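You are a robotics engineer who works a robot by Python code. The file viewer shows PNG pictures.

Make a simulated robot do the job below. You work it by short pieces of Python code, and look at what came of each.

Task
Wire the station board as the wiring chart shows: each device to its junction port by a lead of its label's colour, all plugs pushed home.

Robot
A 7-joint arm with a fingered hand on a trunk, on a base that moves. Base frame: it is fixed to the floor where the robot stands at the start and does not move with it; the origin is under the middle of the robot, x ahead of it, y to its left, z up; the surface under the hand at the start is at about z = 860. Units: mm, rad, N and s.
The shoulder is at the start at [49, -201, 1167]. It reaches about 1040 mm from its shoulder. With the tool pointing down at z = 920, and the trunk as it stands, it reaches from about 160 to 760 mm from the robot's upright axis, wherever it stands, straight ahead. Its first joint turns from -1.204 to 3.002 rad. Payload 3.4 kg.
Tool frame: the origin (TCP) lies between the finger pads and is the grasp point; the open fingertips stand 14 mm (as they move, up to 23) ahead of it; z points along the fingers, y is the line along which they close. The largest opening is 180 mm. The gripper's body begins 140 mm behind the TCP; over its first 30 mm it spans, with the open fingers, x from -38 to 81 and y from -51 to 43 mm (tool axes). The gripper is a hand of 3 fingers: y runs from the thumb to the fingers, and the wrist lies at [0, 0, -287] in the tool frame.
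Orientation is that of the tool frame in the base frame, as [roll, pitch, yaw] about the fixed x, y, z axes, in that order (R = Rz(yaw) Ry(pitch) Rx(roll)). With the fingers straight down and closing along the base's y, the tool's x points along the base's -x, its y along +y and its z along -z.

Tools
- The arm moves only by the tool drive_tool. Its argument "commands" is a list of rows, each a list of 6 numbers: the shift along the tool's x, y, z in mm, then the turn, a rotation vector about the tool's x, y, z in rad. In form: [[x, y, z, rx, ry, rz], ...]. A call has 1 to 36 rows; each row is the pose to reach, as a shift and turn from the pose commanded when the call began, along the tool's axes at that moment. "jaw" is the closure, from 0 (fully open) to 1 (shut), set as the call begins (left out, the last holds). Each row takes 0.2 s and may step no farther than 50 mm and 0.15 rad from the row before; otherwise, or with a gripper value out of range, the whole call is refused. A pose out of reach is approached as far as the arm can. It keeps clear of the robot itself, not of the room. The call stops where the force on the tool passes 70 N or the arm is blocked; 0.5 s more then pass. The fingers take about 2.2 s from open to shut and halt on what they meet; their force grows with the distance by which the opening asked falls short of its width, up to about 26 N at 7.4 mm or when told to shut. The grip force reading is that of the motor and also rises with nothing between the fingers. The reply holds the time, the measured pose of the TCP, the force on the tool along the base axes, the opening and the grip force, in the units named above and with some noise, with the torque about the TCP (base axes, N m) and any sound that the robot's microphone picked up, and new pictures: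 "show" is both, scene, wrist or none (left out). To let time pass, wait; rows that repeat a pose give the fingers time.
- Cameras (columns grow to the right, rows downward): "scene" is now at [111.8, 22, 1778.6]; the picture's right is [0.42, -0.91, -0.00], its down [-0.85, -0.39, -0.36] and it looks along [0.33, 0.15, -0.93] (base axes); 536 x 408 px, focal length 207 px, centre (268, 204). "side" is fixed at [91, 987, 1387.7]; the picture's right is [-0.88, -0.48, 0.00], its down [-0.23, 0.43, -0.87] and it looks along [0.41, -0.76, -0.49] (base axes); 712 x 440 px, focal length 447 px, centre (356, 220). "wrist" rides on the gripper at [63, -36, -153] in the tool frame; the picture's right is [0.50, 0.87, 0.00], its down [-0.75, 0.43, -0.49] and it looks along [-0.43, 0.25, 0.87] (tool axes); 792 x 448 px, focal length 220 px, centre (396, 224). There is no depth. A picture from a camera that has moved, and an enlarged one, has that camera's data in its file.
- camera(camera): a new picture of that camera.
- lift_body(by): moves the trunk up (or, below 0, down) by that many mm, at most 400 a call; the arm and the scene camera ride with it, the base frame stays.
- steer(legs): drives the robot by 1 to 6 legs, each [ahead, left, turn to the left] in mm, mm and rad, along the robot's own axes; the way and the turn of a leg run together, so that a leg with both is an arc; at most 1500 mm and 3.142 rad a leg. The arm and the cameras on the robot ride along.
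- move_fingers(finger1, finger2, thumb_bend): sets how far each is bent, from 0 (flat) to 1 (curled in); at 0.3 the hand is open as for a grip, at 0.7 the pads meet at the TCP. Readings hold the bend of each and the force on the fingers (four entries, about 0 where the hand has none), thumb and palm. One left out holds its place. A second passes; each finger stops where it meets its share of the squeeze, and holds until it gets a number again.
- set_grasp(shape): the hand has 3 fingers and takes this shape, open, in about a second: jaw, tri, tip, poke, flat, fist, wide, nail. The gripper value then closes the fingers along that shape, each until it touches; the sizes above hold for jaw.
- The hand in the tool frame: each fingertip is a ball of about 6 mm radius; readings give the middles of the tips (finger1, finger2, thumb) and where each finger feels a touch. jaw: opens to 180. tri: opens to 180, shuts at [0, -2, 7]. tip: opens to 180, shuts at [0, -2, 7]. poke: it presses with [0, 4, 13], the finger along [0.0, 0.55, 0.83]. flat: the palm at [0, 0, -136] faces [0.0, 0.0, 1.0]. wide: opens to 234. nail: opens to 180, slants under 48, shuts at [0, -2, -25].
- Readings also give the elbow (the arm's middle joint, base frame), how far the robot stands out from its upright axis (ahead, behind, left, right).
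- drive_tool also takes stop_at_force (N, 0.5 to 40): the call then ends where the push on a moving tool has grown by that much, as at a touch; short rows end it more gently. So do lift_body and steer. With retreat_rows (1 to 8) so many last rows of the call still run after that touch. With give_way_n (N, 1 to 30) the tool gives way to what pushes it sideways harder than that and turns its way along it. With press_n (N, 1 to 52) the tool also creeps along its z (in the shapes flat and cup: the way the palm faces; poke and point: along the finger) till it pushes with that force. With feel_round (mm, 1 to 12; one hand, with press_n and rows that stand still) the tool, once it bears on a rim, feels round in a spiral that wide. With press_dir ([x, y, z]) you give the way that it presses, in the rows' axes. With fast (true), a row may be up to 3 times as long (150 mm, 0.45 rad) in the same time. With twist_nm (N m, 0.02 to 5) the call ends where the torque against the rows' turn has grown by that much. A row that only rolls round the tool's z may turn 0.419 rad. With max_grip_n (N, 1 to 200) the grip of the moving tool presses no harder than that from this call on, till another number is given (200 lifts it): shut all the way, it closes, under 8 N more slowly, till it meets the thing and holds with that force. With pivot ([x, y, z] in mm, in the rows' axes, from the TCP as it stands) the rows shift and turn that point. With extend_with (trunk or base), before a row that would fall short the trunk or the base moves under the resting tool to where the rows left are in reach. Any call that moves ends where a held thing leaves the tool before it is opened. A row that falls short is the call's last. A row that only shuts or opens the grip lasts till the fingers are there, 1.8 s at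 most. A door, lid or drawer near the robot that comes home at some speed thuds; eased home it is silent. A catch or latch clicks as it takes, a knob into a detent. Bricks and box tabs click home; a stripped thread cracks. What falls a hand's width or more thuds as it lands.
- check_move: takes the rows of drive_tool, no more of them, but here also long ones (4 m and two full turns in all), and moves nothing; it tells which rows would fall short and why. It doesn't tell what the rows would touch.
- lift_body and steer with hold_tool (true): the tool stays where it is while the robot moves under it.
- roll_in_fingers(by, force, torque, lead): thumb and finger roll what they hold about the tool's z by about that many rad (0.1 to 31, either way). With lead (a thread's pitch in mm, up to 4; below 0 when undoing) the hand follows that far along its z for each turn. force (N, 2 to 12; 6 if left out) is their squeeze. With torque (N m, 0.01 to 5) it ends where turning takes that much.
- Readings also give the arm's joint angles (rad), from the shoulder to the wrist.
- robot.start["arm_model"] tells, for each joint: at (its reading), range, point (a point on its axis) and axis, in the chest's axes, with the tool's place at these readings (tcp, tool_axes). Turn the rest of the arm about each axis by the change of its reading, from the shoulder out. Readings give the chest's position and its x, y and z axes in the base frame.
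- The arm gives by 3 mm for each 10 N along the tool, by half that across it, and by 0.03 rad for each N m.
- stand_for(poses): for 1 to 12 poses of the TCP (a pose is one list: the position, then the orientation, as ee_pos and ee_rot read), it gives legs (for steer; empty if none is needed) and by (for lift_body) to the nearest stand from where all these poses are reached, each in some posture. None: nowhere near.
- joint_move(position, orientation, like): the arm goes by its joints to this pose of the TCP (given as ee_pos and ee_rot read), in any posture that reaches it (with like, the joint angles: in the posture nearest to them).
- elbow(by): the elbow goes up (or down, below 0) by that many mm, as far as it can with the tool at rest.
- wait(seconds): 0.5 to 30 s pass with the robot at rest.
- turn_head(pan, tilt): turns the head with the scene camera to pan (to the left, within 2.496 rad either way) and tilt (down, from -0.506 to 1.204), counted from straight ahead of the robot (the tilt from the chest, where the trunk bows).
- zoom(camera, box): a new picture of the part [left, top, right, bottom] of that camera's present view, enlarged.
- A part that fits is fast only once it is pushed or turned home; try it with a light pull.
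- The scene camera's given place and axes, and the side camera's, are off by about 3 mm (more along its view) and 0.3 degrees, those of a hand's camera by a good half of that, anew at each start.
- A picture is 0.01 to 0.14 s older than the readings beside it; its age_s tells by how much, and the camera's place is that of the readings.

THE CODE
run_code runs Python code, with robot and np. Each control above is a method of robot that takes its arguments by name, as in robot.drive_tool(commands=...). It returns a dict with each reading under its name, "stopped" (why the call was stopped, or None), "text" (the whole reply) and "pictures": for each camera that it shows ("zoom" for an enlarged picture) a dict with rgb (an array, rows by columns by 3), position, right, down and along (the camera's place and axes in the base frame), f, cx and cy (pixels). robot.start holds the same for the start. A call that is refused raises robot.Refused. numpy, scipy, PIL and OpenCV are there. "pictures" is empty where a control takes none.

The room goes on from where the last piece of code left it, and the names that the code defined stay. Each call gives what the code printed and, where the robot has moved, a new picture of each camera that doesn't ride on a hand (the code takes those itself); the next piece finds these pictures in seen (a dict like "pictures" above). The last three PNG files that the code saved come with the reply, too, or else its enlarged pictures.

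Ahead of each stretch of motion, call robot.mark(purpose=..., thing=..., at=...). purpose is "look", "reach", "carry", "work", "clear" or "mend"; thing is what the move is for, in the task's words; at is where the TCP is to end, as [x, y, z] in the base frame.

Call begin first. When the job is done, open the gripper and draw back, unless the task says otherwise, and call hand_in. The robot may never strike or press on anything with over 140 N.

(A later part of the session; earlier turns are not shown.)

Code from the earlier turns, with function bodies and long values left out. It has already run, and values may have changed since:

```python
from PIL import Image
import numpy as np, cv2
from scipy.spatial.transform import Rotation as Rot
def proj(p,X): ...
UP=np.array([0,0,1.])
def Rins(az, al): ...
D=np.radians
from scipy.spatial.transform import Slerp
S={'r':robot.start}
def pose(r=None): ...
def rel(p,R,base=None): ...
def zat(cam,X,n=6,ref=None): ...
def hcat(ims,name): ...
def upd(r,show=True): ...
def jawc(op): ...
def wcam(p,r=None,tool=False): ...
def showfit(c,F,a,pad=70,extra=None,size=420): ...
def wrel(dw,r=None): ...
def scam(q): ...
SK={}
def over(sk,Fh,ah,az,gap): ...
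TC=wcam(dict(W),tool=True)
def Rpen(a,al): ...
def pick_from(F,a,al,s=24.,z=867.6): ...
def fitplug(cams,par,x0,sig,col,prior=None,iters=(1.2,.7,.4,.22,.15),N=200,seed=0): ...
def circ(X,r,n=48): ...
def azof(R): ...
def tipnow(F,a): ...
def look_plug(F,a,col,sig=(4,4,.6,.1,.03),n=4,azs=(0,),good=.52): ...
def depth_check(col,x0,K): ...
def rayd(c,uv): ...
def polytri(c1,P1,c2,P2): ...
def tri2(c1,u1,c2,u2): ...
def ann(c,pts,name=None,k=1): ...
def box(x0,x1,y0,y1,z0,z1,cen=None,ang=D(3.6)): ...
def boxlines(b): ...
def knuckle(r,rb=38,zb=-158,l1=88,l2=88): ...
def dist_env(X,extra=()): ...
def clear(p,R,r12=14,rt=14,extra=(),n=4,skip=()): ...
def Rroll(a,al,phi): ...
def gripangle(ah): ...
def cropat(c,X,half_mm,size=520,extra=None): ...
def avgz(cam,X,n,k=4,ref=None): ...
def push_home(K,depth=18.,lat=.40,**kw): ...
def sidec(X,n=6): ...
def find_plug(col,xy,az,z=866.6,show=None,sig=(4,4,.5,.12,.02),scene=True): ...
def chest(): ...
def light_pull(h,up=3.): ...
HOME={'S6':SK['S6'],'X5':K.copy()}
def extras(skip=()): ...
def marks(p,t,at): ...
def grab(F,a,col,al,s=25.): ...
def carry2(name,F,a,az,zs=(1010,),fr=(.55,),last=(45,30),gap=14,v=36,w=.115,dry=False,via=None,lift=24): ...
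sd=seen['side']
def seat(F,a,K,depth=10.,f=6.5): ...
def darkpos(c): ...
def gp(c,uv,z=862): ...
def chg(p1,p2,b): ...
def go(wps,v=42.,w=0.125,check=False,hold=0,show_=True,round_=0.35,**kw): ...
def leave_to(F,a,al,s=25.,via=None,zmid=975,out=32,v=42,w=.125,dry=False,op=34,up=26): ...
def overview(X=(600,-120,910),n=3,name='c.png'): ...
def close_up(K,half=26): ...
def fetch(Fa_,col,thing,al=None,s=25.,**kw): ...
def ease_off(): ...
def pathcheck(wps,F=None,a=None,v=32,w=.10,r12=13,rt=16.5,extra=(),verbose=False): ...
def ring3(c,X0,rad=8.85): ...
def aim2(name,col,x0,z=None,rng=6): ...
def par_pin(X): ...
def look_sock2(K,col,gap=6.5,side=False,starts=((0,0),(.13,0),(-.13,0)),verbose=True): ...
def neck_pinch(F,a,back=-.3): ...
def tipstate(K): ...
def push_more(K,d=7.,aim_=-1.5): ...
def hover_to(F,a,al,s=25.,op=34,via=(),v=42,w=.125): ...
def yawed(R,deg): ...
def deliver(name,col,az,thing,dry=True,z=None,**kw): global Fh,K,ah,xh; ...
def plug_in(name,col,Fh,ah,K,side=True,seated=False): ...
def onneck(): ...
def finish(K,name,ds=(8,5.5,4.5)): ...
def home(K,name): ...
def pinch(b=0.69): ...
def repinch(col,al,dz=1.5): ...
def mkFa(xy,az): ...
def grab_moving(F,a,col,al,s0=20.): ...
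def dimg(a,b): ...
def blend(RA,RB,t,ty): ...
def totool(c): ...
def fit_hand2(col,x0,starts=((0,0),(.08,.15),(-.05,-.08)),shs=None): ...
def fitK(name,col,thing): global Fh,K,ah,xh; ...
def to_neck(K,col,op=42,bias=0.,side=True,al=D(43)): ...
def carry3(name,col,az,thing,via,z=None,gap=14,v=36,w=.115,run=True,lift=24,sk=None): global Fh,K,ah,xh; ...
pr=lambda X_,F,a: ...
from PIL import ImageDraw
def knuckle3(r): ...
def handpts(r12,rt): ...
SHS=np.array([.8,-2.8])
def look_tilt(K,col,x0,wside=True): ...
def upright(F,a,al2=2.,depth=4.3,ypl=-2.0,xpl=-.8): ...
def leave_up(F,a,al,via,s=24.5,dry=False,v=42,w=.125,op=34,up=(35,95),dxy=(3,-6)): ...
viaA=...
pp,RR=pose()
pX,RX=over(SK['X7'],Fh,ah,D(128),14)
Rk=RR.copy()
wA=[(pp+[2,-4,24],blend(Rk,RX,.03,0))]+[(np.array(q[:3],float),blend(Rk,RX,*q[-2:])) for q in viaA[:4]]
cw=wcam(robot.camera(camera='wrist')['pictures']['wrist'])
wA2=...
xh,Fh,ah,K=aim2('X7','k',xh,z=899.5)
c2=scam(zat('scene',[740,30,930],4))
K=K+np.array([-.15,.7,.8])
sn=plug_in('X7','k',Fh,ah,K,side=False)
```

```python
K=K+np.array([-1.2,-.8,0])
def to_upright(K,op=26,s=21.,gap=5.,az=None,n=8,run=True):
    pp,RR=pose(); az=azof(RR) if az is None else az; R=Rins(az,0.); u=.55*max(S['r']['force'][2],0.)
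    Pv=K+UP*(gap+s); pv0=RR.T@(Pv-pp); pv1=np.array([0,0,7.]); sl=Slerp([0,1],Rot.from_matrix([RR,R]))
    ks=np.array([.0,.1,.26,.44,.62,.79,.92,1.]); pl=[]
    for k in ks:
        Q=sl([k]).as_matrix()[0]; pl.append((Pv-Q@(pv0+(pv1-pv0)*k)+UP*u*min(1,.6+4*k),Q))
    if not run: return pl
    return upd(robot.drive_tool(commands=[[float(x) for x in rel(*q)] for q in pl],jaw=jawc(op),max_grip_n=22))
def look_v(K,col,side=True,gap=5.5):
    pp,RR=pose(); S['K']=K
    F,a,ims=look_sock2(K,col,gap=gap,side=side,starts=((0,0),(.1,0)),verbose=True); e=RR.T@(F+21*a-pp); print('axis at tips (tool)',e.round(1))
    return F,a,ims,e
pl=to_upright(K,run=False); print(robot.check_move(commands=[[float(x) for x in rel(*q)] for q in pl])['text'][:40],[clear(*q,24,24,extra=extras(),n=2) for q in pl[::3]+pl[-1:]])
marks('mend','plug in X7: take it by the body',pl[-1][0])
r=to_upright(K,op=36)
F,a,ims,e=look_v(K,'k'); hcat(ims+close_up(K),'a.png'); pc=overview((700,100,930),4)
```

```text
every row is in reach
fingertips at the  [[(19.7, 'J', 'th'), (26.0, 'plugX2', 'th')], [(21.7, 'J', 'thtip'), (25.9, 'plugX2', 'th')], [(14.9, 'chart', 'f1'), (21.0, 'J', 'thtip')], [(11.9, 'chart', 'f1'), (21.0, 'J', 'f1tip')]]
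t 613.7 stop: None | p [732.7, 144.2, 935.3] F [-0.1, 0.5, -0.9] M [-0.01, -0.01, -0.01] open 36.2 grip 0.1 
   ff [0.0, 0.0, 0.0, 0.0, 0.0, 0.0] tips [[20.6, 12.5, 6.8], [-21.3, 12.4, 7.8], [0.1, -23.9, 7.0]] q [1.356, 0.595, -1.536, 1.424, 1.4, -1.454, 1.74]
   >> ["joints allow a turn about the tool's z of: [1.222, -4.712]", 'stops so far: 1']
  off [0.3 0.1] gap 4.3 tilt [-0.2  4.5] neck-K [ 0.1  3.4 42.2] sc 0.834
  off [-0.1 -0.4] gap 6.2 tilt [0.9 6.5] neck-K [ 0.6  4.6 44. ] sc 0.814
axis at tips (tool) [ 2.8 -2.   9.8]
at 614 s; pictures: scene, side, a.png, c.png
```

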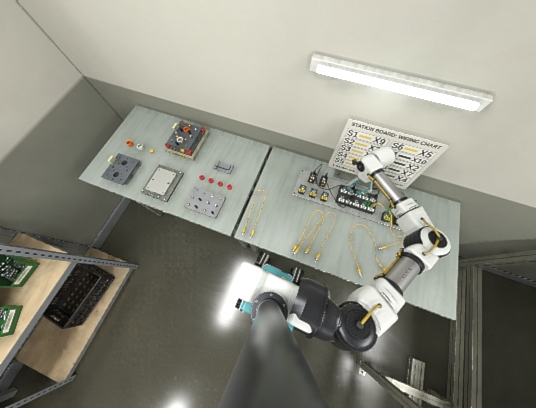

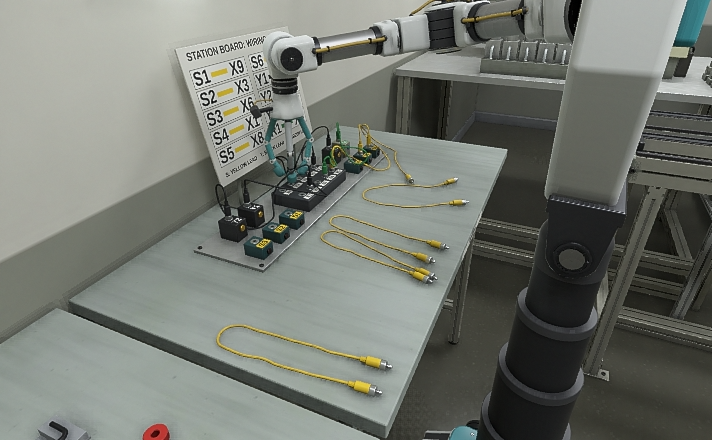

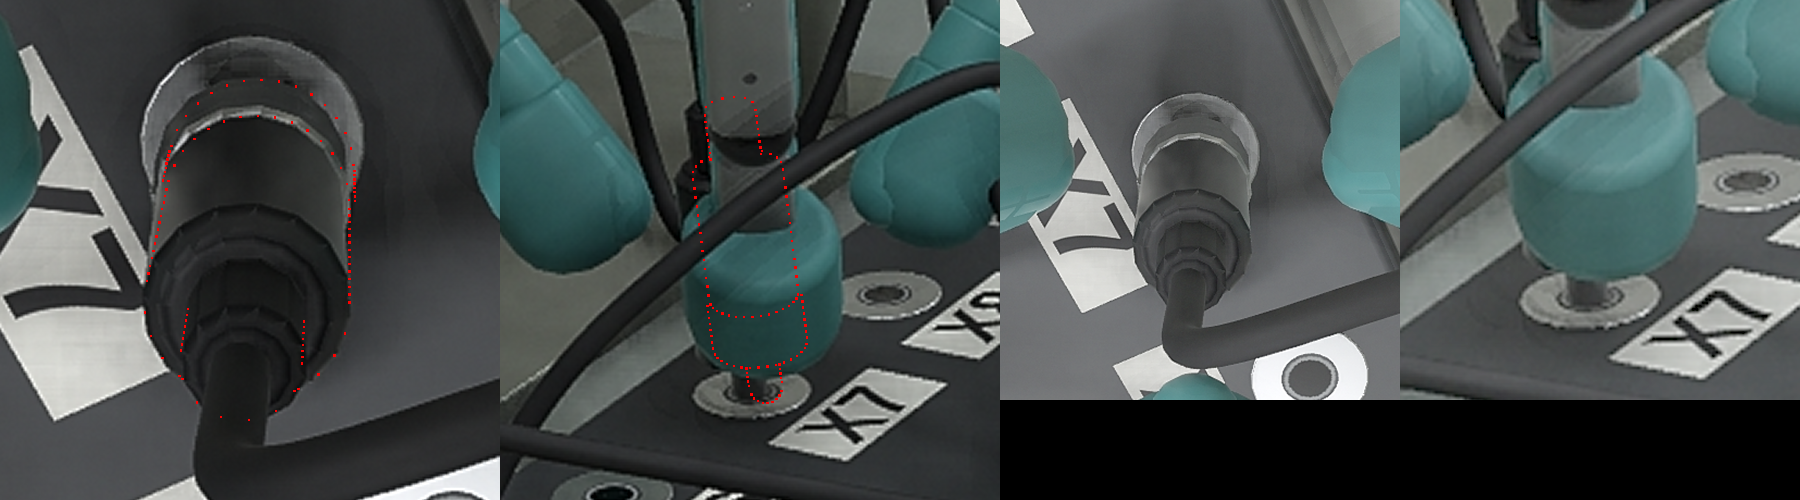

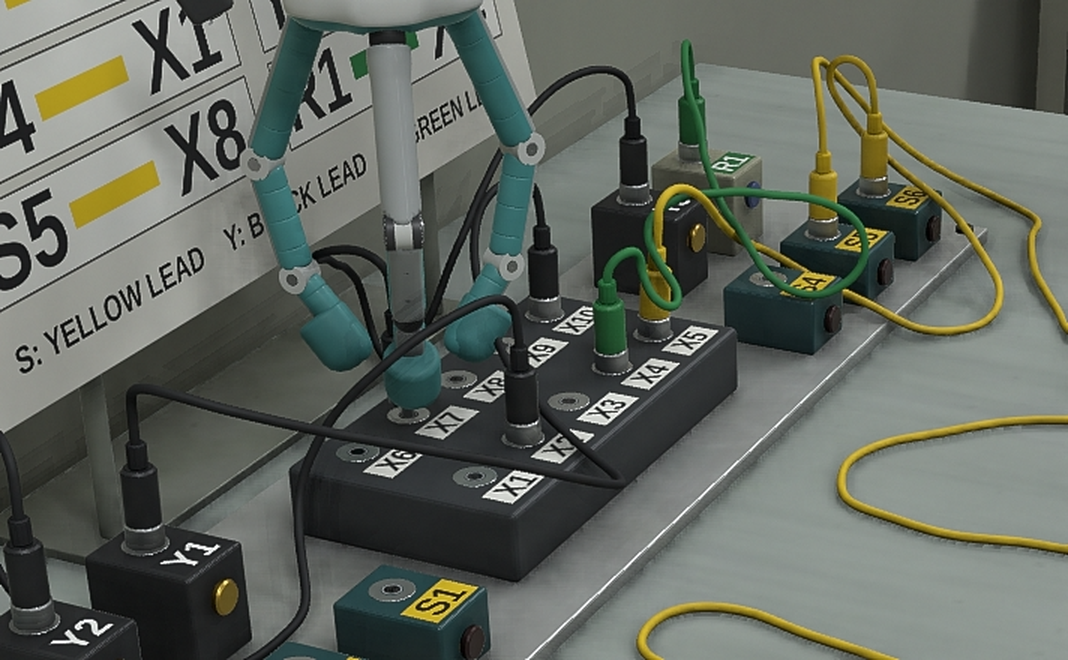

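```python
def squeeze(K):
    pp,RR=pose(); h=-RR[:,1].copy(); h[2]=0; h/=np.linalg.norm(h); e=K+h*1.7-pp; e[2]=0
    r=upd(robot.drive_tool(commands=[wrel(e*.7),wrel(e),wrel(e)] if np.linalg.norm(e)>1 else [wrel([0,0,0])],jaw=1.0,max_grip_n=22)); return r
def center3():
    T=np.array(S['r']['fingertips']); A=2*(T[1:,:2]-T[0,:2]); b=(T[1:,:2]**2).sum(1)-(T[0,:2]**2).sum(); c=np.linalg.solve(A,b); return c,np.linalg.norm(T[0,:2]-c)
def press(K,name,d=(2,4.5,7,9.5,12,14.5,16.5),f=21):
    pp,RR=pose(); c,rad=center3(); e=K-(pp+RR@np.array([*c,7])); e[2]=0; print('centre',c.round(1),'r %.1f'%rad,'to socket',e.round(1))
    r=upd(robot.drive_tool(commands=[wrel(e*min(1,.6+.4*i)-UP*k) for i,k in enumerate(d)],stop_at_force=f)); sn='snap' in r['text']
    for i in range(2):
        if sn or r['force'][2]>26 or r['force'][2]<6: break
        e=np.array(r['force'])*.35; e[2]=0
        r=upd(robot.drive_tool(commands=[wrel(e*k-UP*j) for k,j in((.7,1.3),(1,3),(1,5))],stop_at_force=10)); sn='snap' in r['text']
    if sn: HOME[name]=K.copy()
    print(name,'SNAP' if sn else 'NO SNAP'); return sn
marks('work','push plug home in X7',pose()[0]-UP*8)
r=squeeze(K); ff=r['finger forces']; c,rad=center3(); print(c,rad)
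if min(ff[0],ff[1],ff[4])>10 and 8<rad<11.5: sn=press(K,'X7')
hcat(close_up(K),'a.png')
```

```text
t 614.9 stop: None | p [733.3, 146.4, 933.7] F [0.5, 0.6, 0.4] M [0.04, -0.01, -0.01] open 12.3 grip 0.0 
   ff [0.4, 0.4, 0.1, 0.1, 0.2, 0.1] tips [[10.9, 5.6, 7.6], [-9.0, 5.7, 7.4], [-0.1, -14.1, 8.7]] q [1.356, 0.592, -1.536, 1.424, 1.398, -1.454, 1.744]
   >> ['touch: [[7.3, 3.3, 7.0], [-4.3, 1.5, 8.0], -]', "joints allow a turn about the tool's z of: [1.222, -4.712]", 'stops so far: 1']
[ 0.91 -1.74] 12.396964068707476
at 615 s; pictures: scene, side, a.png
```

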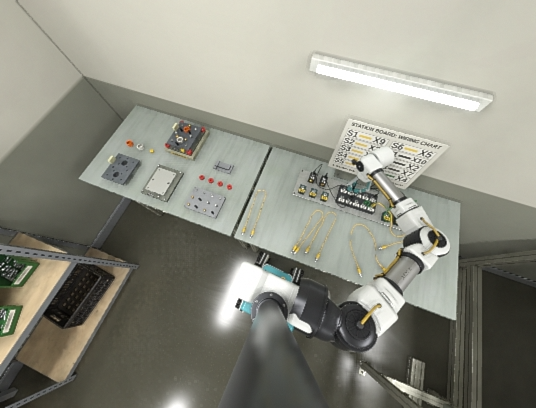

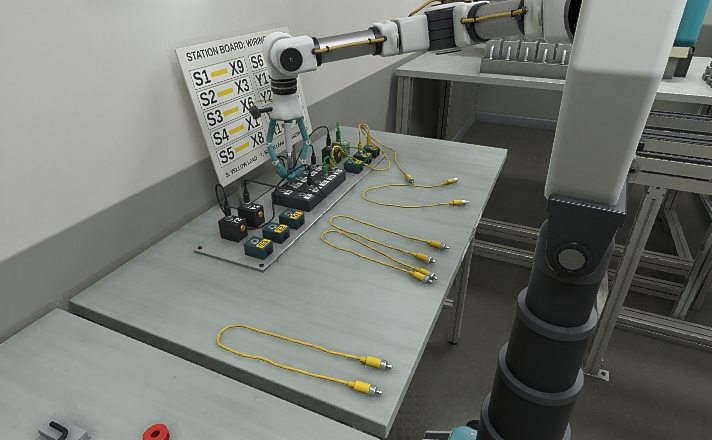

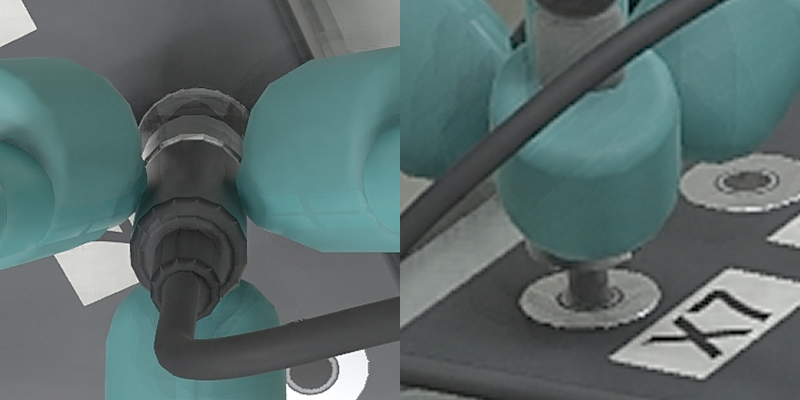

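```python
def squeeze(K):
    pp,RR=pose(); h=-RR[:,1].copy(); h[2]=0; h/=np.linalg.norm(h); e=K+h*1.0-pp; e[2]=0
    r=upd(robot.drive_tool(commands=[wrel(e*.7)]+[wrel(e)]*4 if np.linalg.norm(e)>2 else [wrel([0,0,0])],jaw=1.0,max_grip_n=22)); return r
r=upd(robot.drive_tool(commands=[wrel([0,0,0])],jaw=1.0,max_grip_n=22)); ff=r['finger forces']; c,rad=center3(); print(c,rad)
if min(ff[0],ff[1],ff[4])>10 and 8<rad<11.5: sn=press(K,'X7')
hcat(close_up(K),'a.png')
```

```text
t 615.5 stop: None | p [733.1, 147.2, 932.7] F [0.0, 0.3, -0.5] M [-0.04, 0.0, 0.0] open 12.4 grip 16.1 
   ff [13.5, 13.3, 0.0, 0.1, 13.7, 0.1] tips [[9.5, 6.3, 6.3], [-6.9, 4.7, 6.6], [0.2, -11.1, 6.1]] q [1.354, 0.592, -1.536, 1.424, 1.398, -1.454, 1.744]
   >> ['mean force: [0.32, -0.27, 0.16]', 'touch: [[7.1, 4.5, 7.3], [-4.3, 3.5, 7.4], [-0.2, -8.5, 5.7]]', "joints allow a turn about the tool's z of: [1.222, -4.712]", 'stops so far: 1']
[ 1.92 -0.83] 10.409907853495866
centre [ 1.9 -0.8] r 10.4 to socket [-0.6 -3.6  0. ]
t 617.2 stop: None | p [732.6, 145.0, 924.5] F [-3.0, 1.0, 11.9] M [0.07, 0.04, -0.04] open 13.5 grip 22.0 
   ff [18.6, 20.6, 0.0, 0.1, 25.2, 0.1] tips [[8.0, 8.1, 5.9], [-6.4, 4.8, 5.4], [0.7, -10.0, 5.4]] q [1.337, 0.59, -1.534, 1.408, 1.388, -1.435, 1.73]
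   >> ['touch: [[6.0, 4.4, 6.2], [-3.0, 2.7, 5.5], [-0.1, -6.2, 5.8]]', "joints allow a turn about the tool's z of: [1.222, -4.712]", 'heard: snap', 'stops so far: 1']
X7 SNAP
at 617 s; pictures: scene, side, a.png
```

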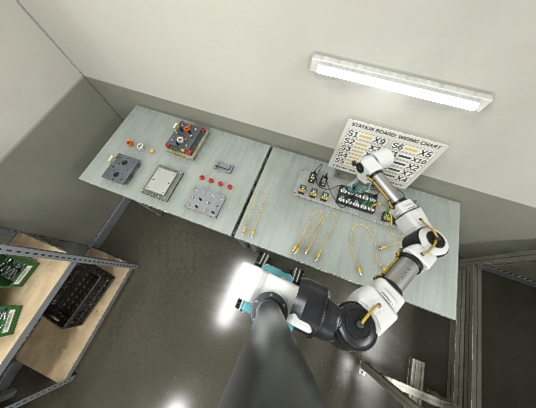

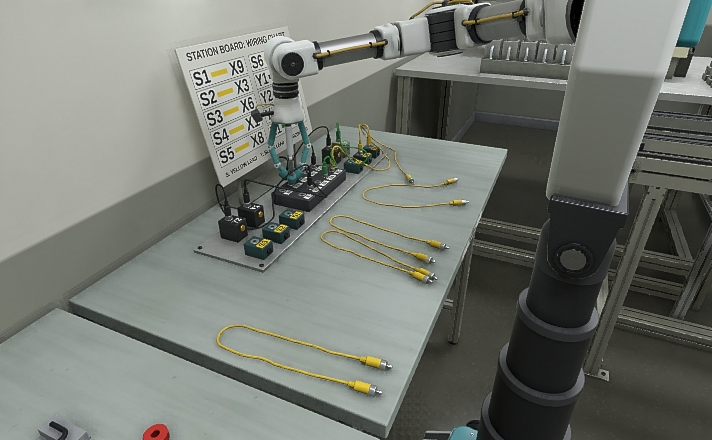

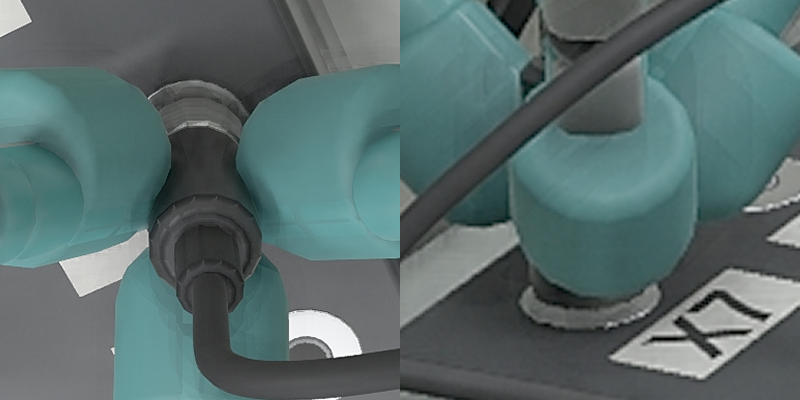

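```python
FB=find_plug('y',(504,-96),128); Fa=(FB[0]+np.array([-2,0,0]),FB[1])
viaB=[(630,30,1040,.35,.4),(530,-95,970,.85,.9)]
pl=leave_up(*Fa,D(42),viaB,dry=True,dxy=(0,2))
if S['reach'].startswith('every'):
    marks('reach',"free plug of S5's yellow lead",pick_from(*Fa,D(42))[0])
    r=leave_up(*Fa,D(42),viaB,dxy=(0,2))
    F,a,sc,c=look_plug(*Fa,'y'); showfit(c,F,a,size=400,pad=300).save('b.png')
    if sc>.47 and np.linalg.norm((F-Fa[0])[:2])<13: xh,Fh,ah,ga=grab(F,a,'y',D(42),s=24.5)
pc=overview((680,20,910),3)
```

```text
y mid [506.5 -95.8 865.3] az 130.4 el -1.8 sc 1.14 [8.8 2.7]
14 rows; [(9.3, 'plugX7', 'f1tip', 0), (16.6, 'chart', 'f1', 0), (26.9, 'plugX2', 'th', 0), (32.1, 'S5', 'f1', 12)] every row is in reach
t 621.4 stop: None | p [520.1, -106.3, 903.1] F [-0.1, 0.1, -0.1] M [-0.01, 0.0, 0.03] open 34.9 grip 0.1 
   ff [0.1, 0.0, 0.0, 0.0, 0.0, 0.0] tips [[19.4, 10.8, 6.5], [-21.1, 12.1, 6.5], [0.2, -23.0, 6.9]] q [1.145, 0.881, -1.354, 0.777, 2.025, -1.92, 0.77]
   >> ["joints allow a turn about the tool's z of: [2.269, -3.665]", 'stops so far: 1']
plug mid [503.78 -93.91 866.29] az/el [131.29   0.01] sc 0.62 1
t 624.3 stop: stopped in row 12: the force on the tool changed by as much as was asked; the commanded pose now lies on the row's line, as far along as the tool got | p [509.2, -101.0, 877.0] F [-0.1, -0.4, 0.1] M [0.02, 0.0, 0.03] open 18.9 grip 0.0 
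   ff [0.3, 0.4, 0.0, 0.0, 0.0, 0.1] tips [[14.2, 6.5, 6.5], [-13.0, 8.1, 6.7], [-0.3, -15.4, 6.6]] q [1.098, 0.874, -1.349, 0.784, 2.014, -1.887, 0.747]
   >> ['touch: [[12.3, 9.9, 13.3], -, -]', "joints allow a turn about the tool's z of: [2.269, -3.665]", 'stops so far: 1', "stopped in row 12: the force on the tool changed by as much as was asked; the commanded pose now lies on the row's line, as far along as the tool got"]
tips [[519.5, -91.3, 867.7], [499.6, -109.9, 866.6]]
t 625.4 stop: None | p [510.1, -101.5, 878.1] F [-0.1, 0.2, 0.8] M [0.01, 0.02, 0.01] open 8.9 grip 5.4 
   ff [5.3, 5.2, 0.0, 0.0, 0.1, 0.0] tips [[10.3, 5.0, 9.2], [-11.6, 5.7, 9.7], [-0.3, -15.4, 6.6]] q [1.1, 0.869, -1.349, 0.775, 2.012, -1.89, 0.742]
   >> ['mean force: [0.15, -0.24, 0.61]', 'touch: [[6.7, 5.8, 8.9], [-7.1, 5.8, 9.0], -]', 'stops so far: 1']
[[515.5, -92.1, 868.2], [499.0, -106.6, 867.5]]
hand fit [-0.43  6.06  8.9 ] yaw/al [-0.58 39.45] s_pinch 23.1 high 0.2 sc 0.521 tip [ -0.77 -15.22  34.77] others [([-0.6, 39.4], 0.521)]
grip angle (0.4, 21.9)
at 625 s; pictures: scene, side, b.png, a.png, c.png
```

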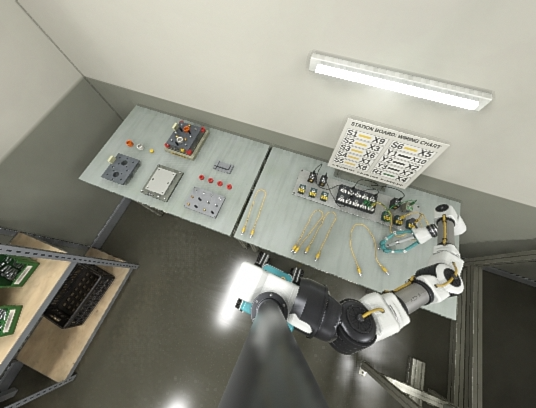

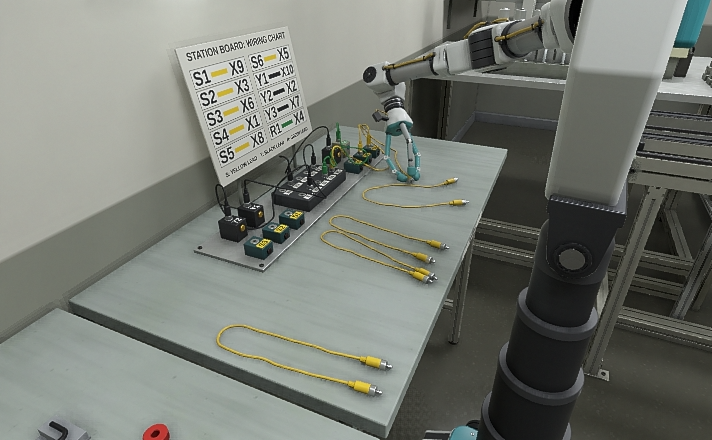

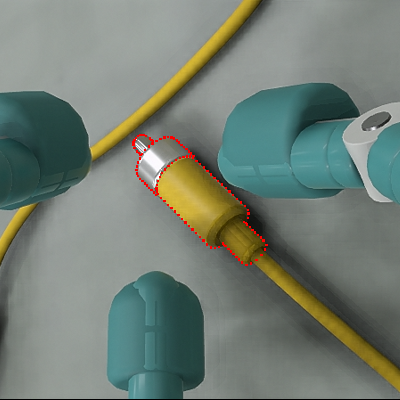

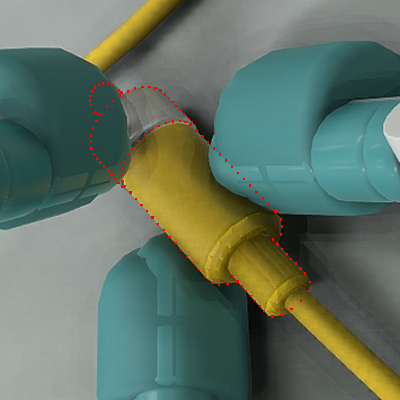

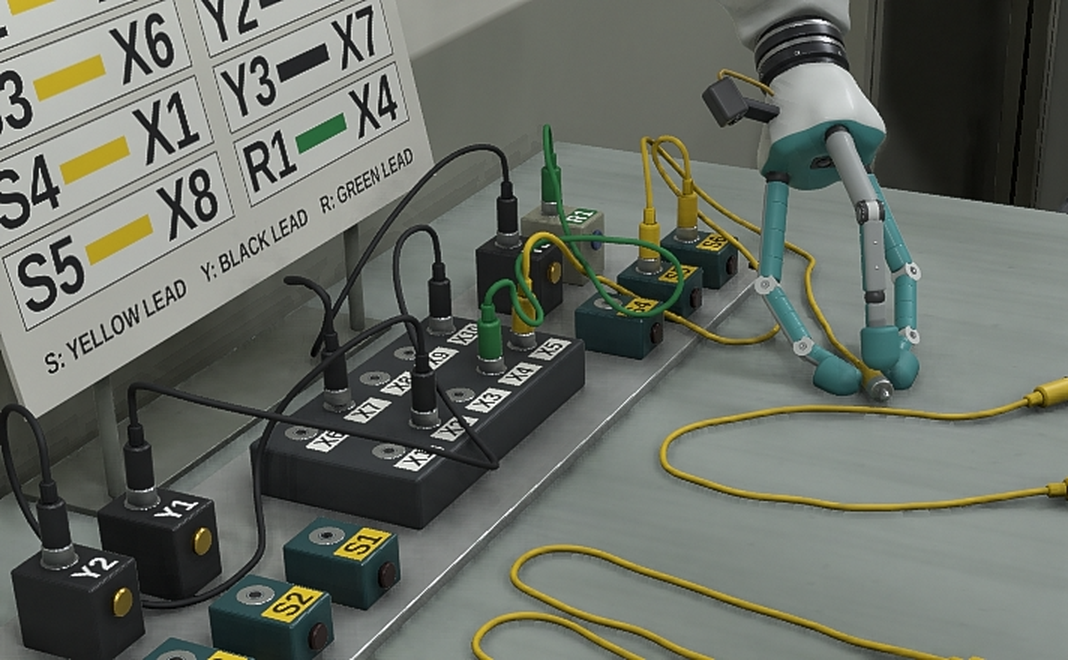

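```python
SK['X8']=HOME['X7']+np.array([2.6,-39.6,-.5]); SK['X9']=HOME['X7']+np.array([5.3,-79,-.5]); SK['X6']=HOME['X7']+np.array([-2.6,39.8,-.5])
viaB=[(530,-175,950,.25,0),(600,-270,1060,.6,.1),(690,-245,1200,.9,.3),(738,-130,1285,1,.6),(790,-10,1240,1,.9),(789,92,1135,1,1),(783,108,1030,1,1),('r',26,2,20,1,1)]
ok=carry3('X8','y',122,"S5's yellow lead plug",viaB,z=899.8,v=40)
pc=overview((720,10,930),3); c2=scam(zat('scene',[740,10,930],4)); Image.fromarray(c2['rgb']).resize((1072,816),Image.LANCZOS).save('b.png')
```

```text
end [731. 115. 950.] [(0.8, 'plugX7', 'th'), (6.9, 'J', 'th'), (13.3, 'plugX2', 'th')]
30 rows; [(-2.5, 'plugX7', 'th', 28), (12.8, 'J', 'plug', 29), (16.5, 'plugX2', 'th', 29), (25.1, 'chart', 'f1', 25)] every row is in reach
t 631.9 stop: None | p [729.4, 120.8, 955.7] F [2.8, 2.8, 6.5] M [0.2, 0.08, -0.09] open 5.3 grip 5.7 
   ff [5.3, 5.1, 0.1, 0.1, 0.0, 0.1] tips [[10.8, 6.4, 8.8], [-11.6, 5.7, 9.7], [0.3, -11.6, 6.4]] q [1.278, 0.529, -1.693, 1.698, 0.717, -1.761, 2.244]
   >> ['touch: [[7.2, 6.1, 9.3], [-7.1, 5.6, 9.2], -]', "joints allow a turn about the tool's z of: [1.92, -5.585]", 'stops so far: 1']
grip (-2.2, 22.4)
hand fit [([0.1, 7.0, 9.3], [-3.1, 42.3], [-1.7, -15.5, 34.1], 0.484), ([0.1, 7.0, 9.4], [-2.4, 44.0], [-1.3, -16.3, 33.4], 0.481)]
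ring [736.75 106.2  899.8 ] 0.85 refined [736.57 106.34 899.8 ] radius 8.95 n 47 -> dz 1.7
tip-socket [-2.9   5.82 19.74] axis [ 0.05 -0.02  1.  ]
at 632 s; pictures: scene, side, a.png, c.png, b.png
```

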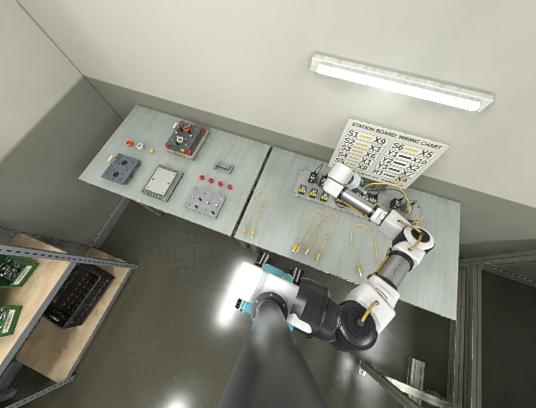

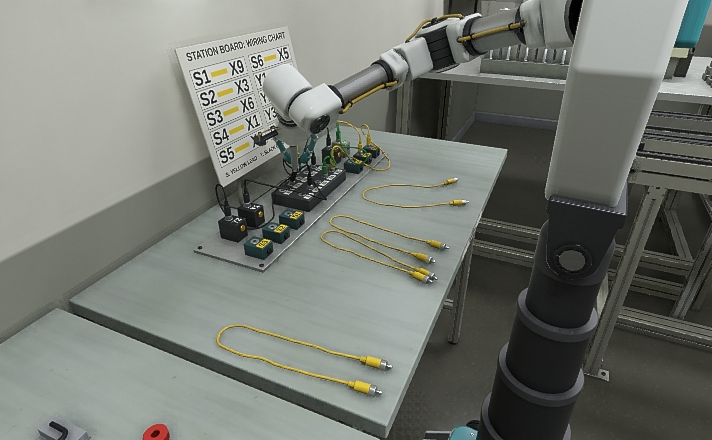

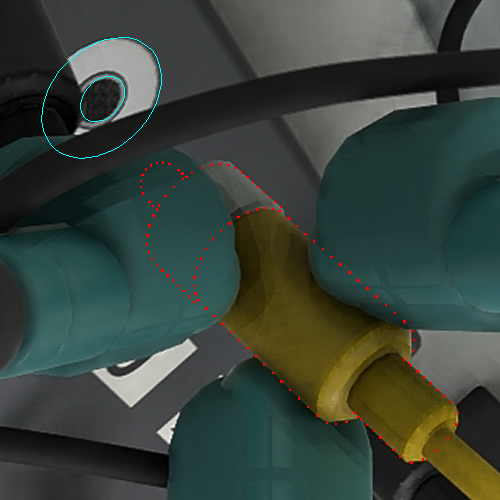

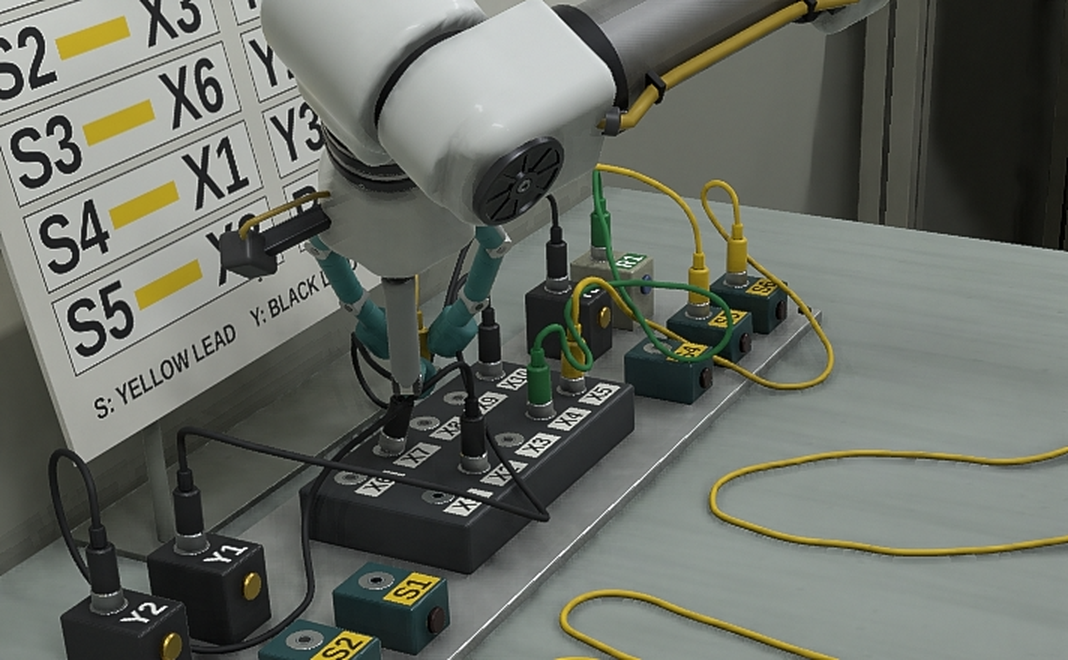

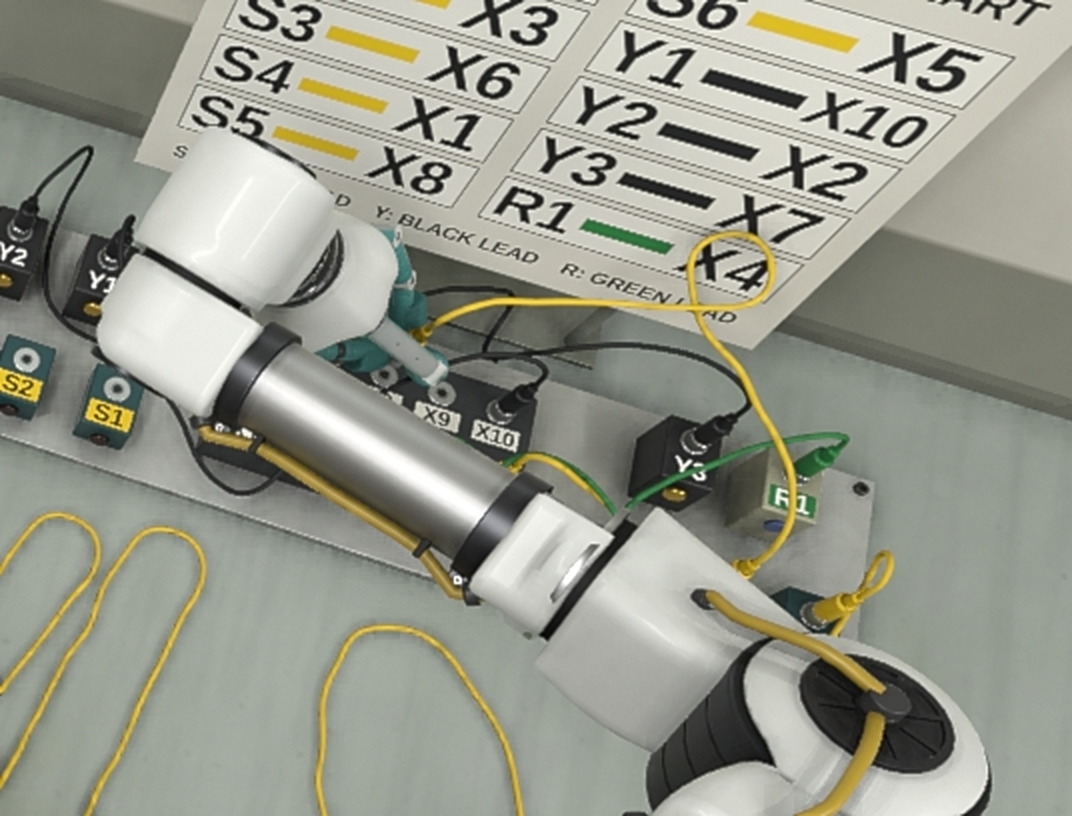

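```python
pp,RR=pose(); p8,R8=over(K,Fh,ah,D(126),14)
marks('mend',"S5's yellow lead plug: thumb off X7's cord",p8+UP*55)
r=upd(robot.drive_tool(commands=[[float(x) for x in rel(pp+np.array(d,float),blend(RR,R8,k,k))] for d,k in(((4,2,12),0),((8,2,30),.3),((6,0,48),.7),((3,-2,57),1))]))
cs=zat('side',[735,130,940],6,ref=sd); Image.fromarray(cs['rgb']).resize((1424,880),Image.LANCZOS).save('a.png')
pp,RR=pose(); cw=wcam(zat('wrist',RR.T@(HOME['X7']+[0,-20,35]-pp),2,ref=TC)); Image.fromarray(cw['rgb']).resize((1188,672),Image.LANCZOS).save('b.png'); print(gripangle(ah))
```

```text
t 634.2 stop: None | p [734.9, 112.3, 1008.7] F [-0.6, 0.0, -0.2] M [-0.01, -0.03, -0.02] open 8.9 grip 5.7 
   ff [5.2, 5.2, 0.0, 0.0, 0.1, 0.0] tips [[10.8, 6.4, 8.8], [-11.6, 5.7, 9.7], [-0.6, -16.3, 6.3]] q [1.34, 0.578, -1.689, 1.803, 0.7, -1.805, 2.213]
   >> ['touch: [[6.6, 6.1, 8.7], [-7.4, 5.3, 9.2], -]', "joints allow a turn about the tool's z of: [2.094, -5.585]", 'stops so far: 1']
(-6.3, 22.4)
at 634 s; pictures: scene, side, a.png, b.png
```

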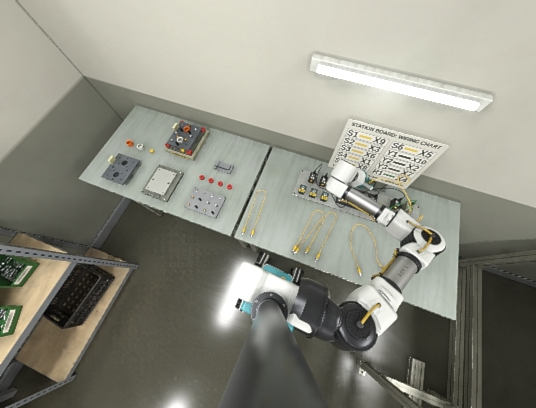

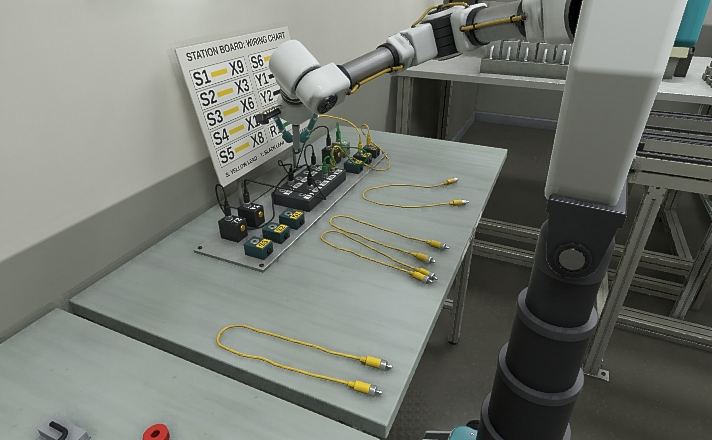

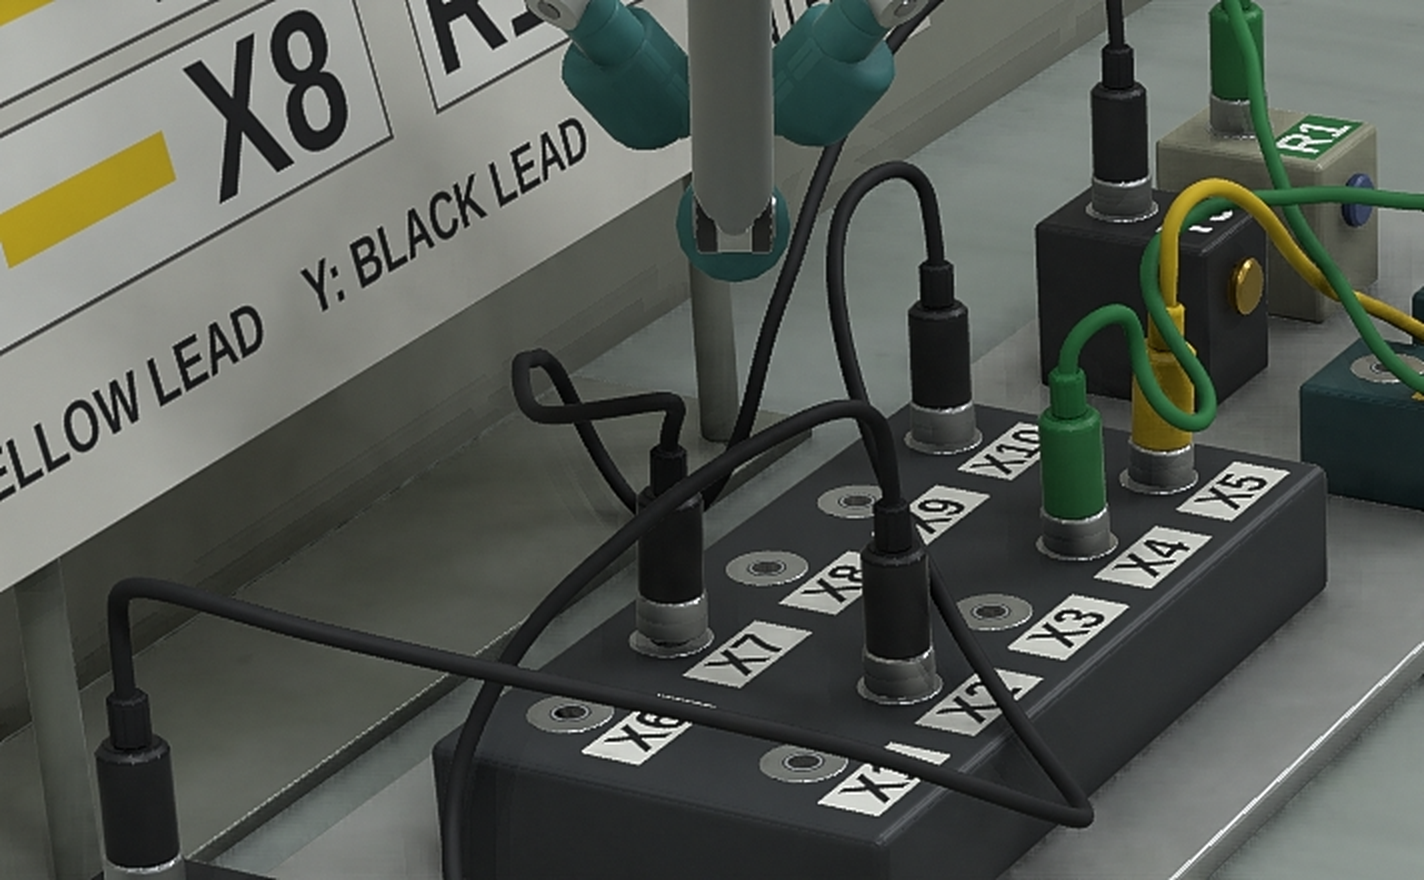

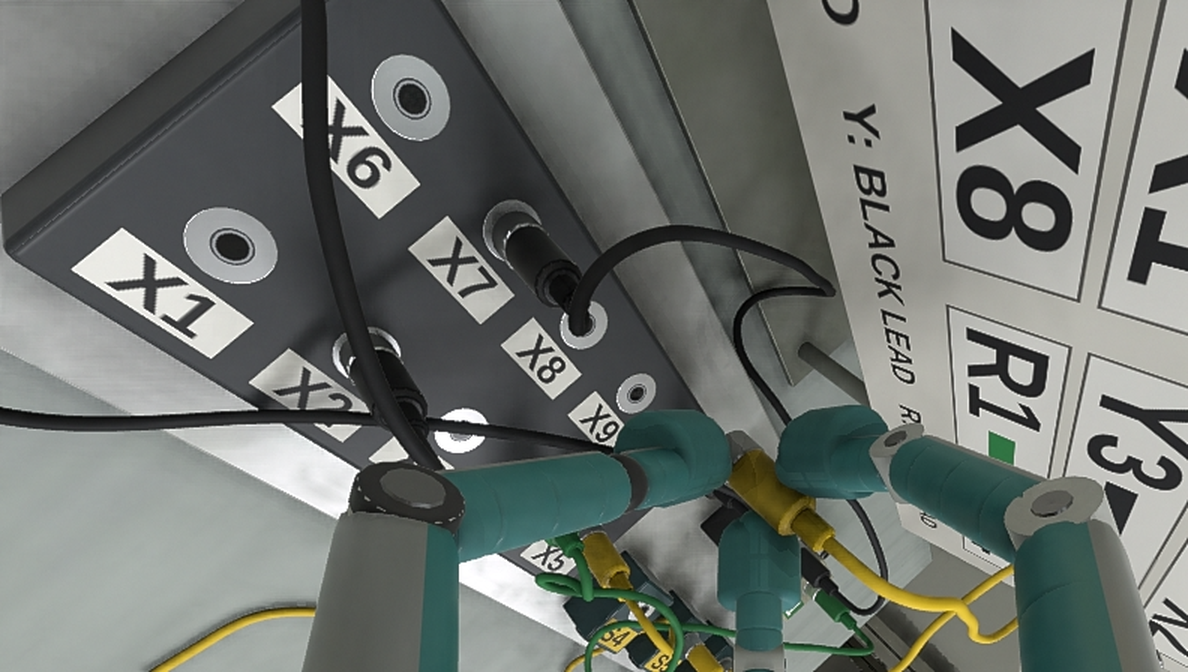

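```python
pp,RR=pose(); S['K']=HOME['X7']
cw=wcam(avgz('wrist',RR.T@(HOME['X7']+UP*20-pp),6,k=2,ref=TC)); cs['shift']=5
pr=lambda X,F,a: .002*(X[:,:2]**2).sum(1)+.002*((X[:,5:]-SHS)**2).sum(1)
o=max((fitplug([cw,cs],par_pin,[0,0,g,0,0,*SHS],[1,1,1.2,.05,.05,1,1],'k',prior=pr,N=220,seed=i,iters=(1.,.6,.35,.2,.14,.12)) for i,g in enumerate((0,3))),key=lambda o:o[3]); print('X7',o[0].round(2),o[3])
K8=K.copy(); p8,R8=over(K8+[-1,-.5,0],Fh,ah,D(126.5),13)
w_=[(p8+[-3,-2,35],R8),(p8+[-1.5,-1,12],R8),(p8,R8)]
pl=pathcheck(w_,Fh,ah,v=16,w=.1,extra=extras()); print(clear(p8-UP*21,R8,13,16,extra=extras(),n=4))
marks('carry',"S5's yellow lead plug to X8",p8-UP*13)
r=go(w_,v=16,w=.1); print(gripangle(ah))
xh,Fh,ah,K=aim2('X8','y',xh,z=900.3)
cs=zat('side',[735,130,940],6,ref=sd); Image.fromarray(cs['rgb']).resize((1068,660),Image.LANCZOS).save('b.png')
```

```text
X7 [ 0.96 -0.03 -0.17 -0.02 -0.06 -1.26 -1.79] 0.9597767975917765
6 rows; [(4.1, 'plugX7', 'th', 5), (9.3, 'plugX2', 'th', 5), (11.8, 'J', 'plug', 5), (49.9, 'plugX4', 'f2', 2)] every row is in reach
[(4.1, 'plugX7', 'th'), (5.1, 'J', 'th'), (7.5, 'plugX2', 'th'), (30.1, 'plugX4', 'f2')]
t 636.0 stop: None | p [727.4, 116.5, 948.0] F [0.7, -0.4, 0.5] M [0.05, 0.03, -0.01] open 8.9 grip 4.8 
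   ff [5.2, 5.3, 0.1, 0.0, 0.0, 0.0] tips [[10.8, 6.4, 8.8], [-11.6, 5.7, 9.7], [-0.6, -16.3, 6.3]] q [1.265, 0.569, -1.744, 1.766, 0.621, -1.724, 2.258]
   >> ['touch: [[7.3, 5.6, 8.7], [-7.1, 6.0, 9.4], -]', "joints allow a turn about the tool's z of: [1.92, -5.585]", 'stops so far: 1']
(-4.6, 22.4)
hand fit [([0.2, 6.9, 9.1], [-3.7, 41.5], [-2.0, -15.3, 34.1], 0.498), ([0.1, 6.9, 9.2], [-3.8, 41.4], [-2.1, -15.2, 34.2], 0.498)]
ring [742.65 112.2  900.3 ] 0.57 refined [742.51 112.05 900.3 ] radius 9.04 n 12 -> dz 2.9
tip-socket [-8.4  -5.07 12.13] axis [0.   0.02 1.  ]
at 636 s; pictures: scene, side, a.png, b.png
```

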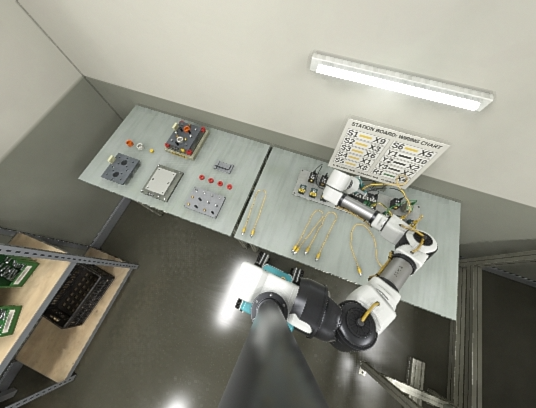

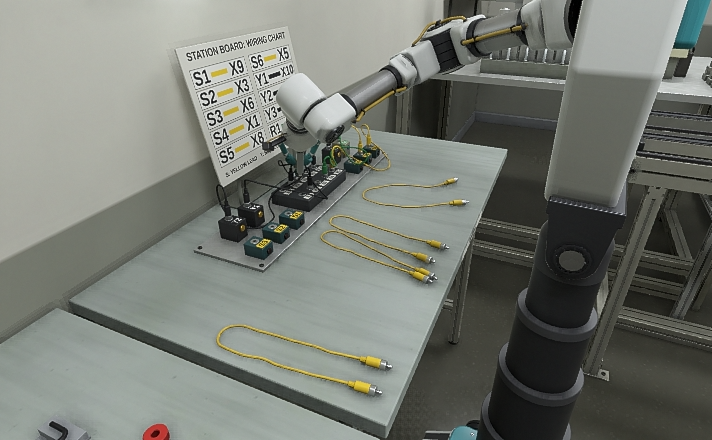

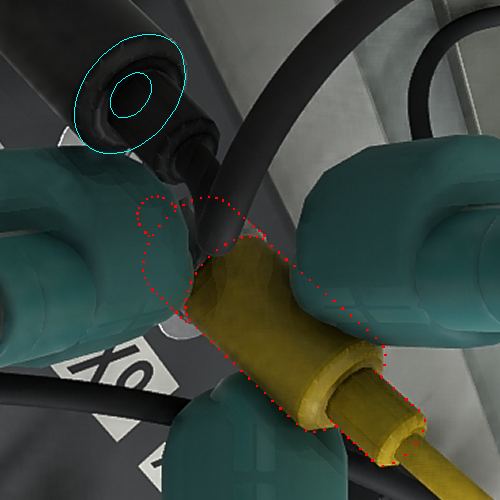

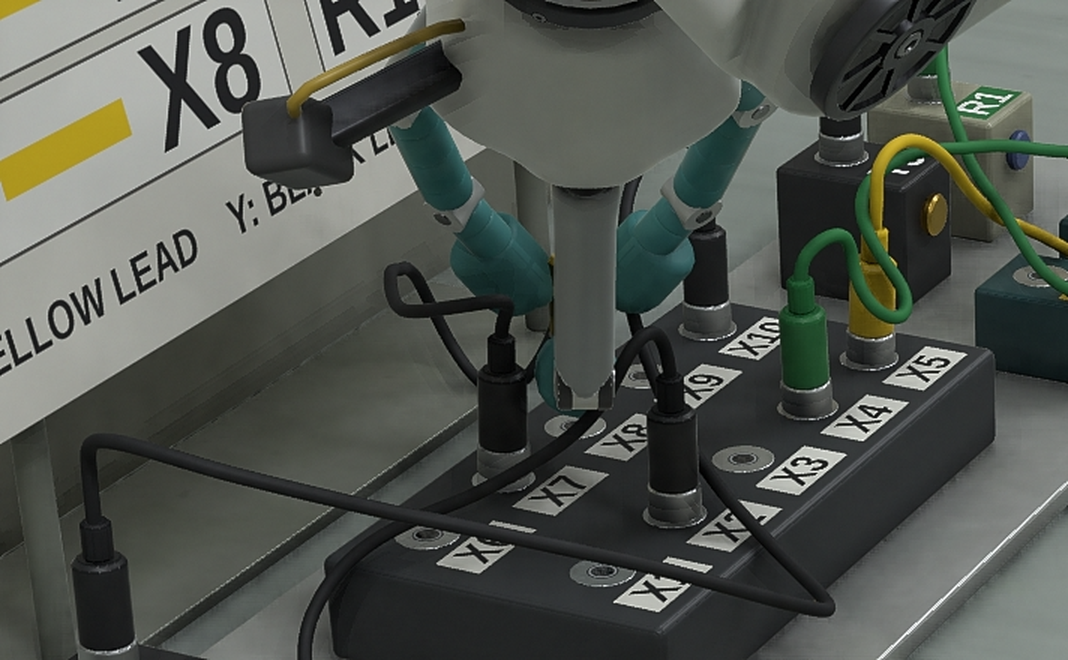

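```python
K=np.array([735.9,106.0,900.2]); pp,RR=pose()
cw=wcam(avgz('wrist',RR.T@(K+[2,-18,0]-pp),4,k=2,ref=TC)); im=Image.fromarray(cw['rgb']).resize((1584,896),Image.LANCZOS); d=ImageDraw.Draw(im)
for Kk in(K,K+[2.6,-39.7,0],HOME['X7']):
    for u_,v_ in proj(cw,circ(Kk,8.85))[::2]*2: d.ellipse([u_-1.5,v_-1.5,u_+1.5,v_+1.5],fill='red')
im.save('a.png'); print('tip-K',tipnow(Fh,ah)-K)
```

```text
tip-K [-1.65  1.13 12.23]
at 636 s; pictures: a.png
```

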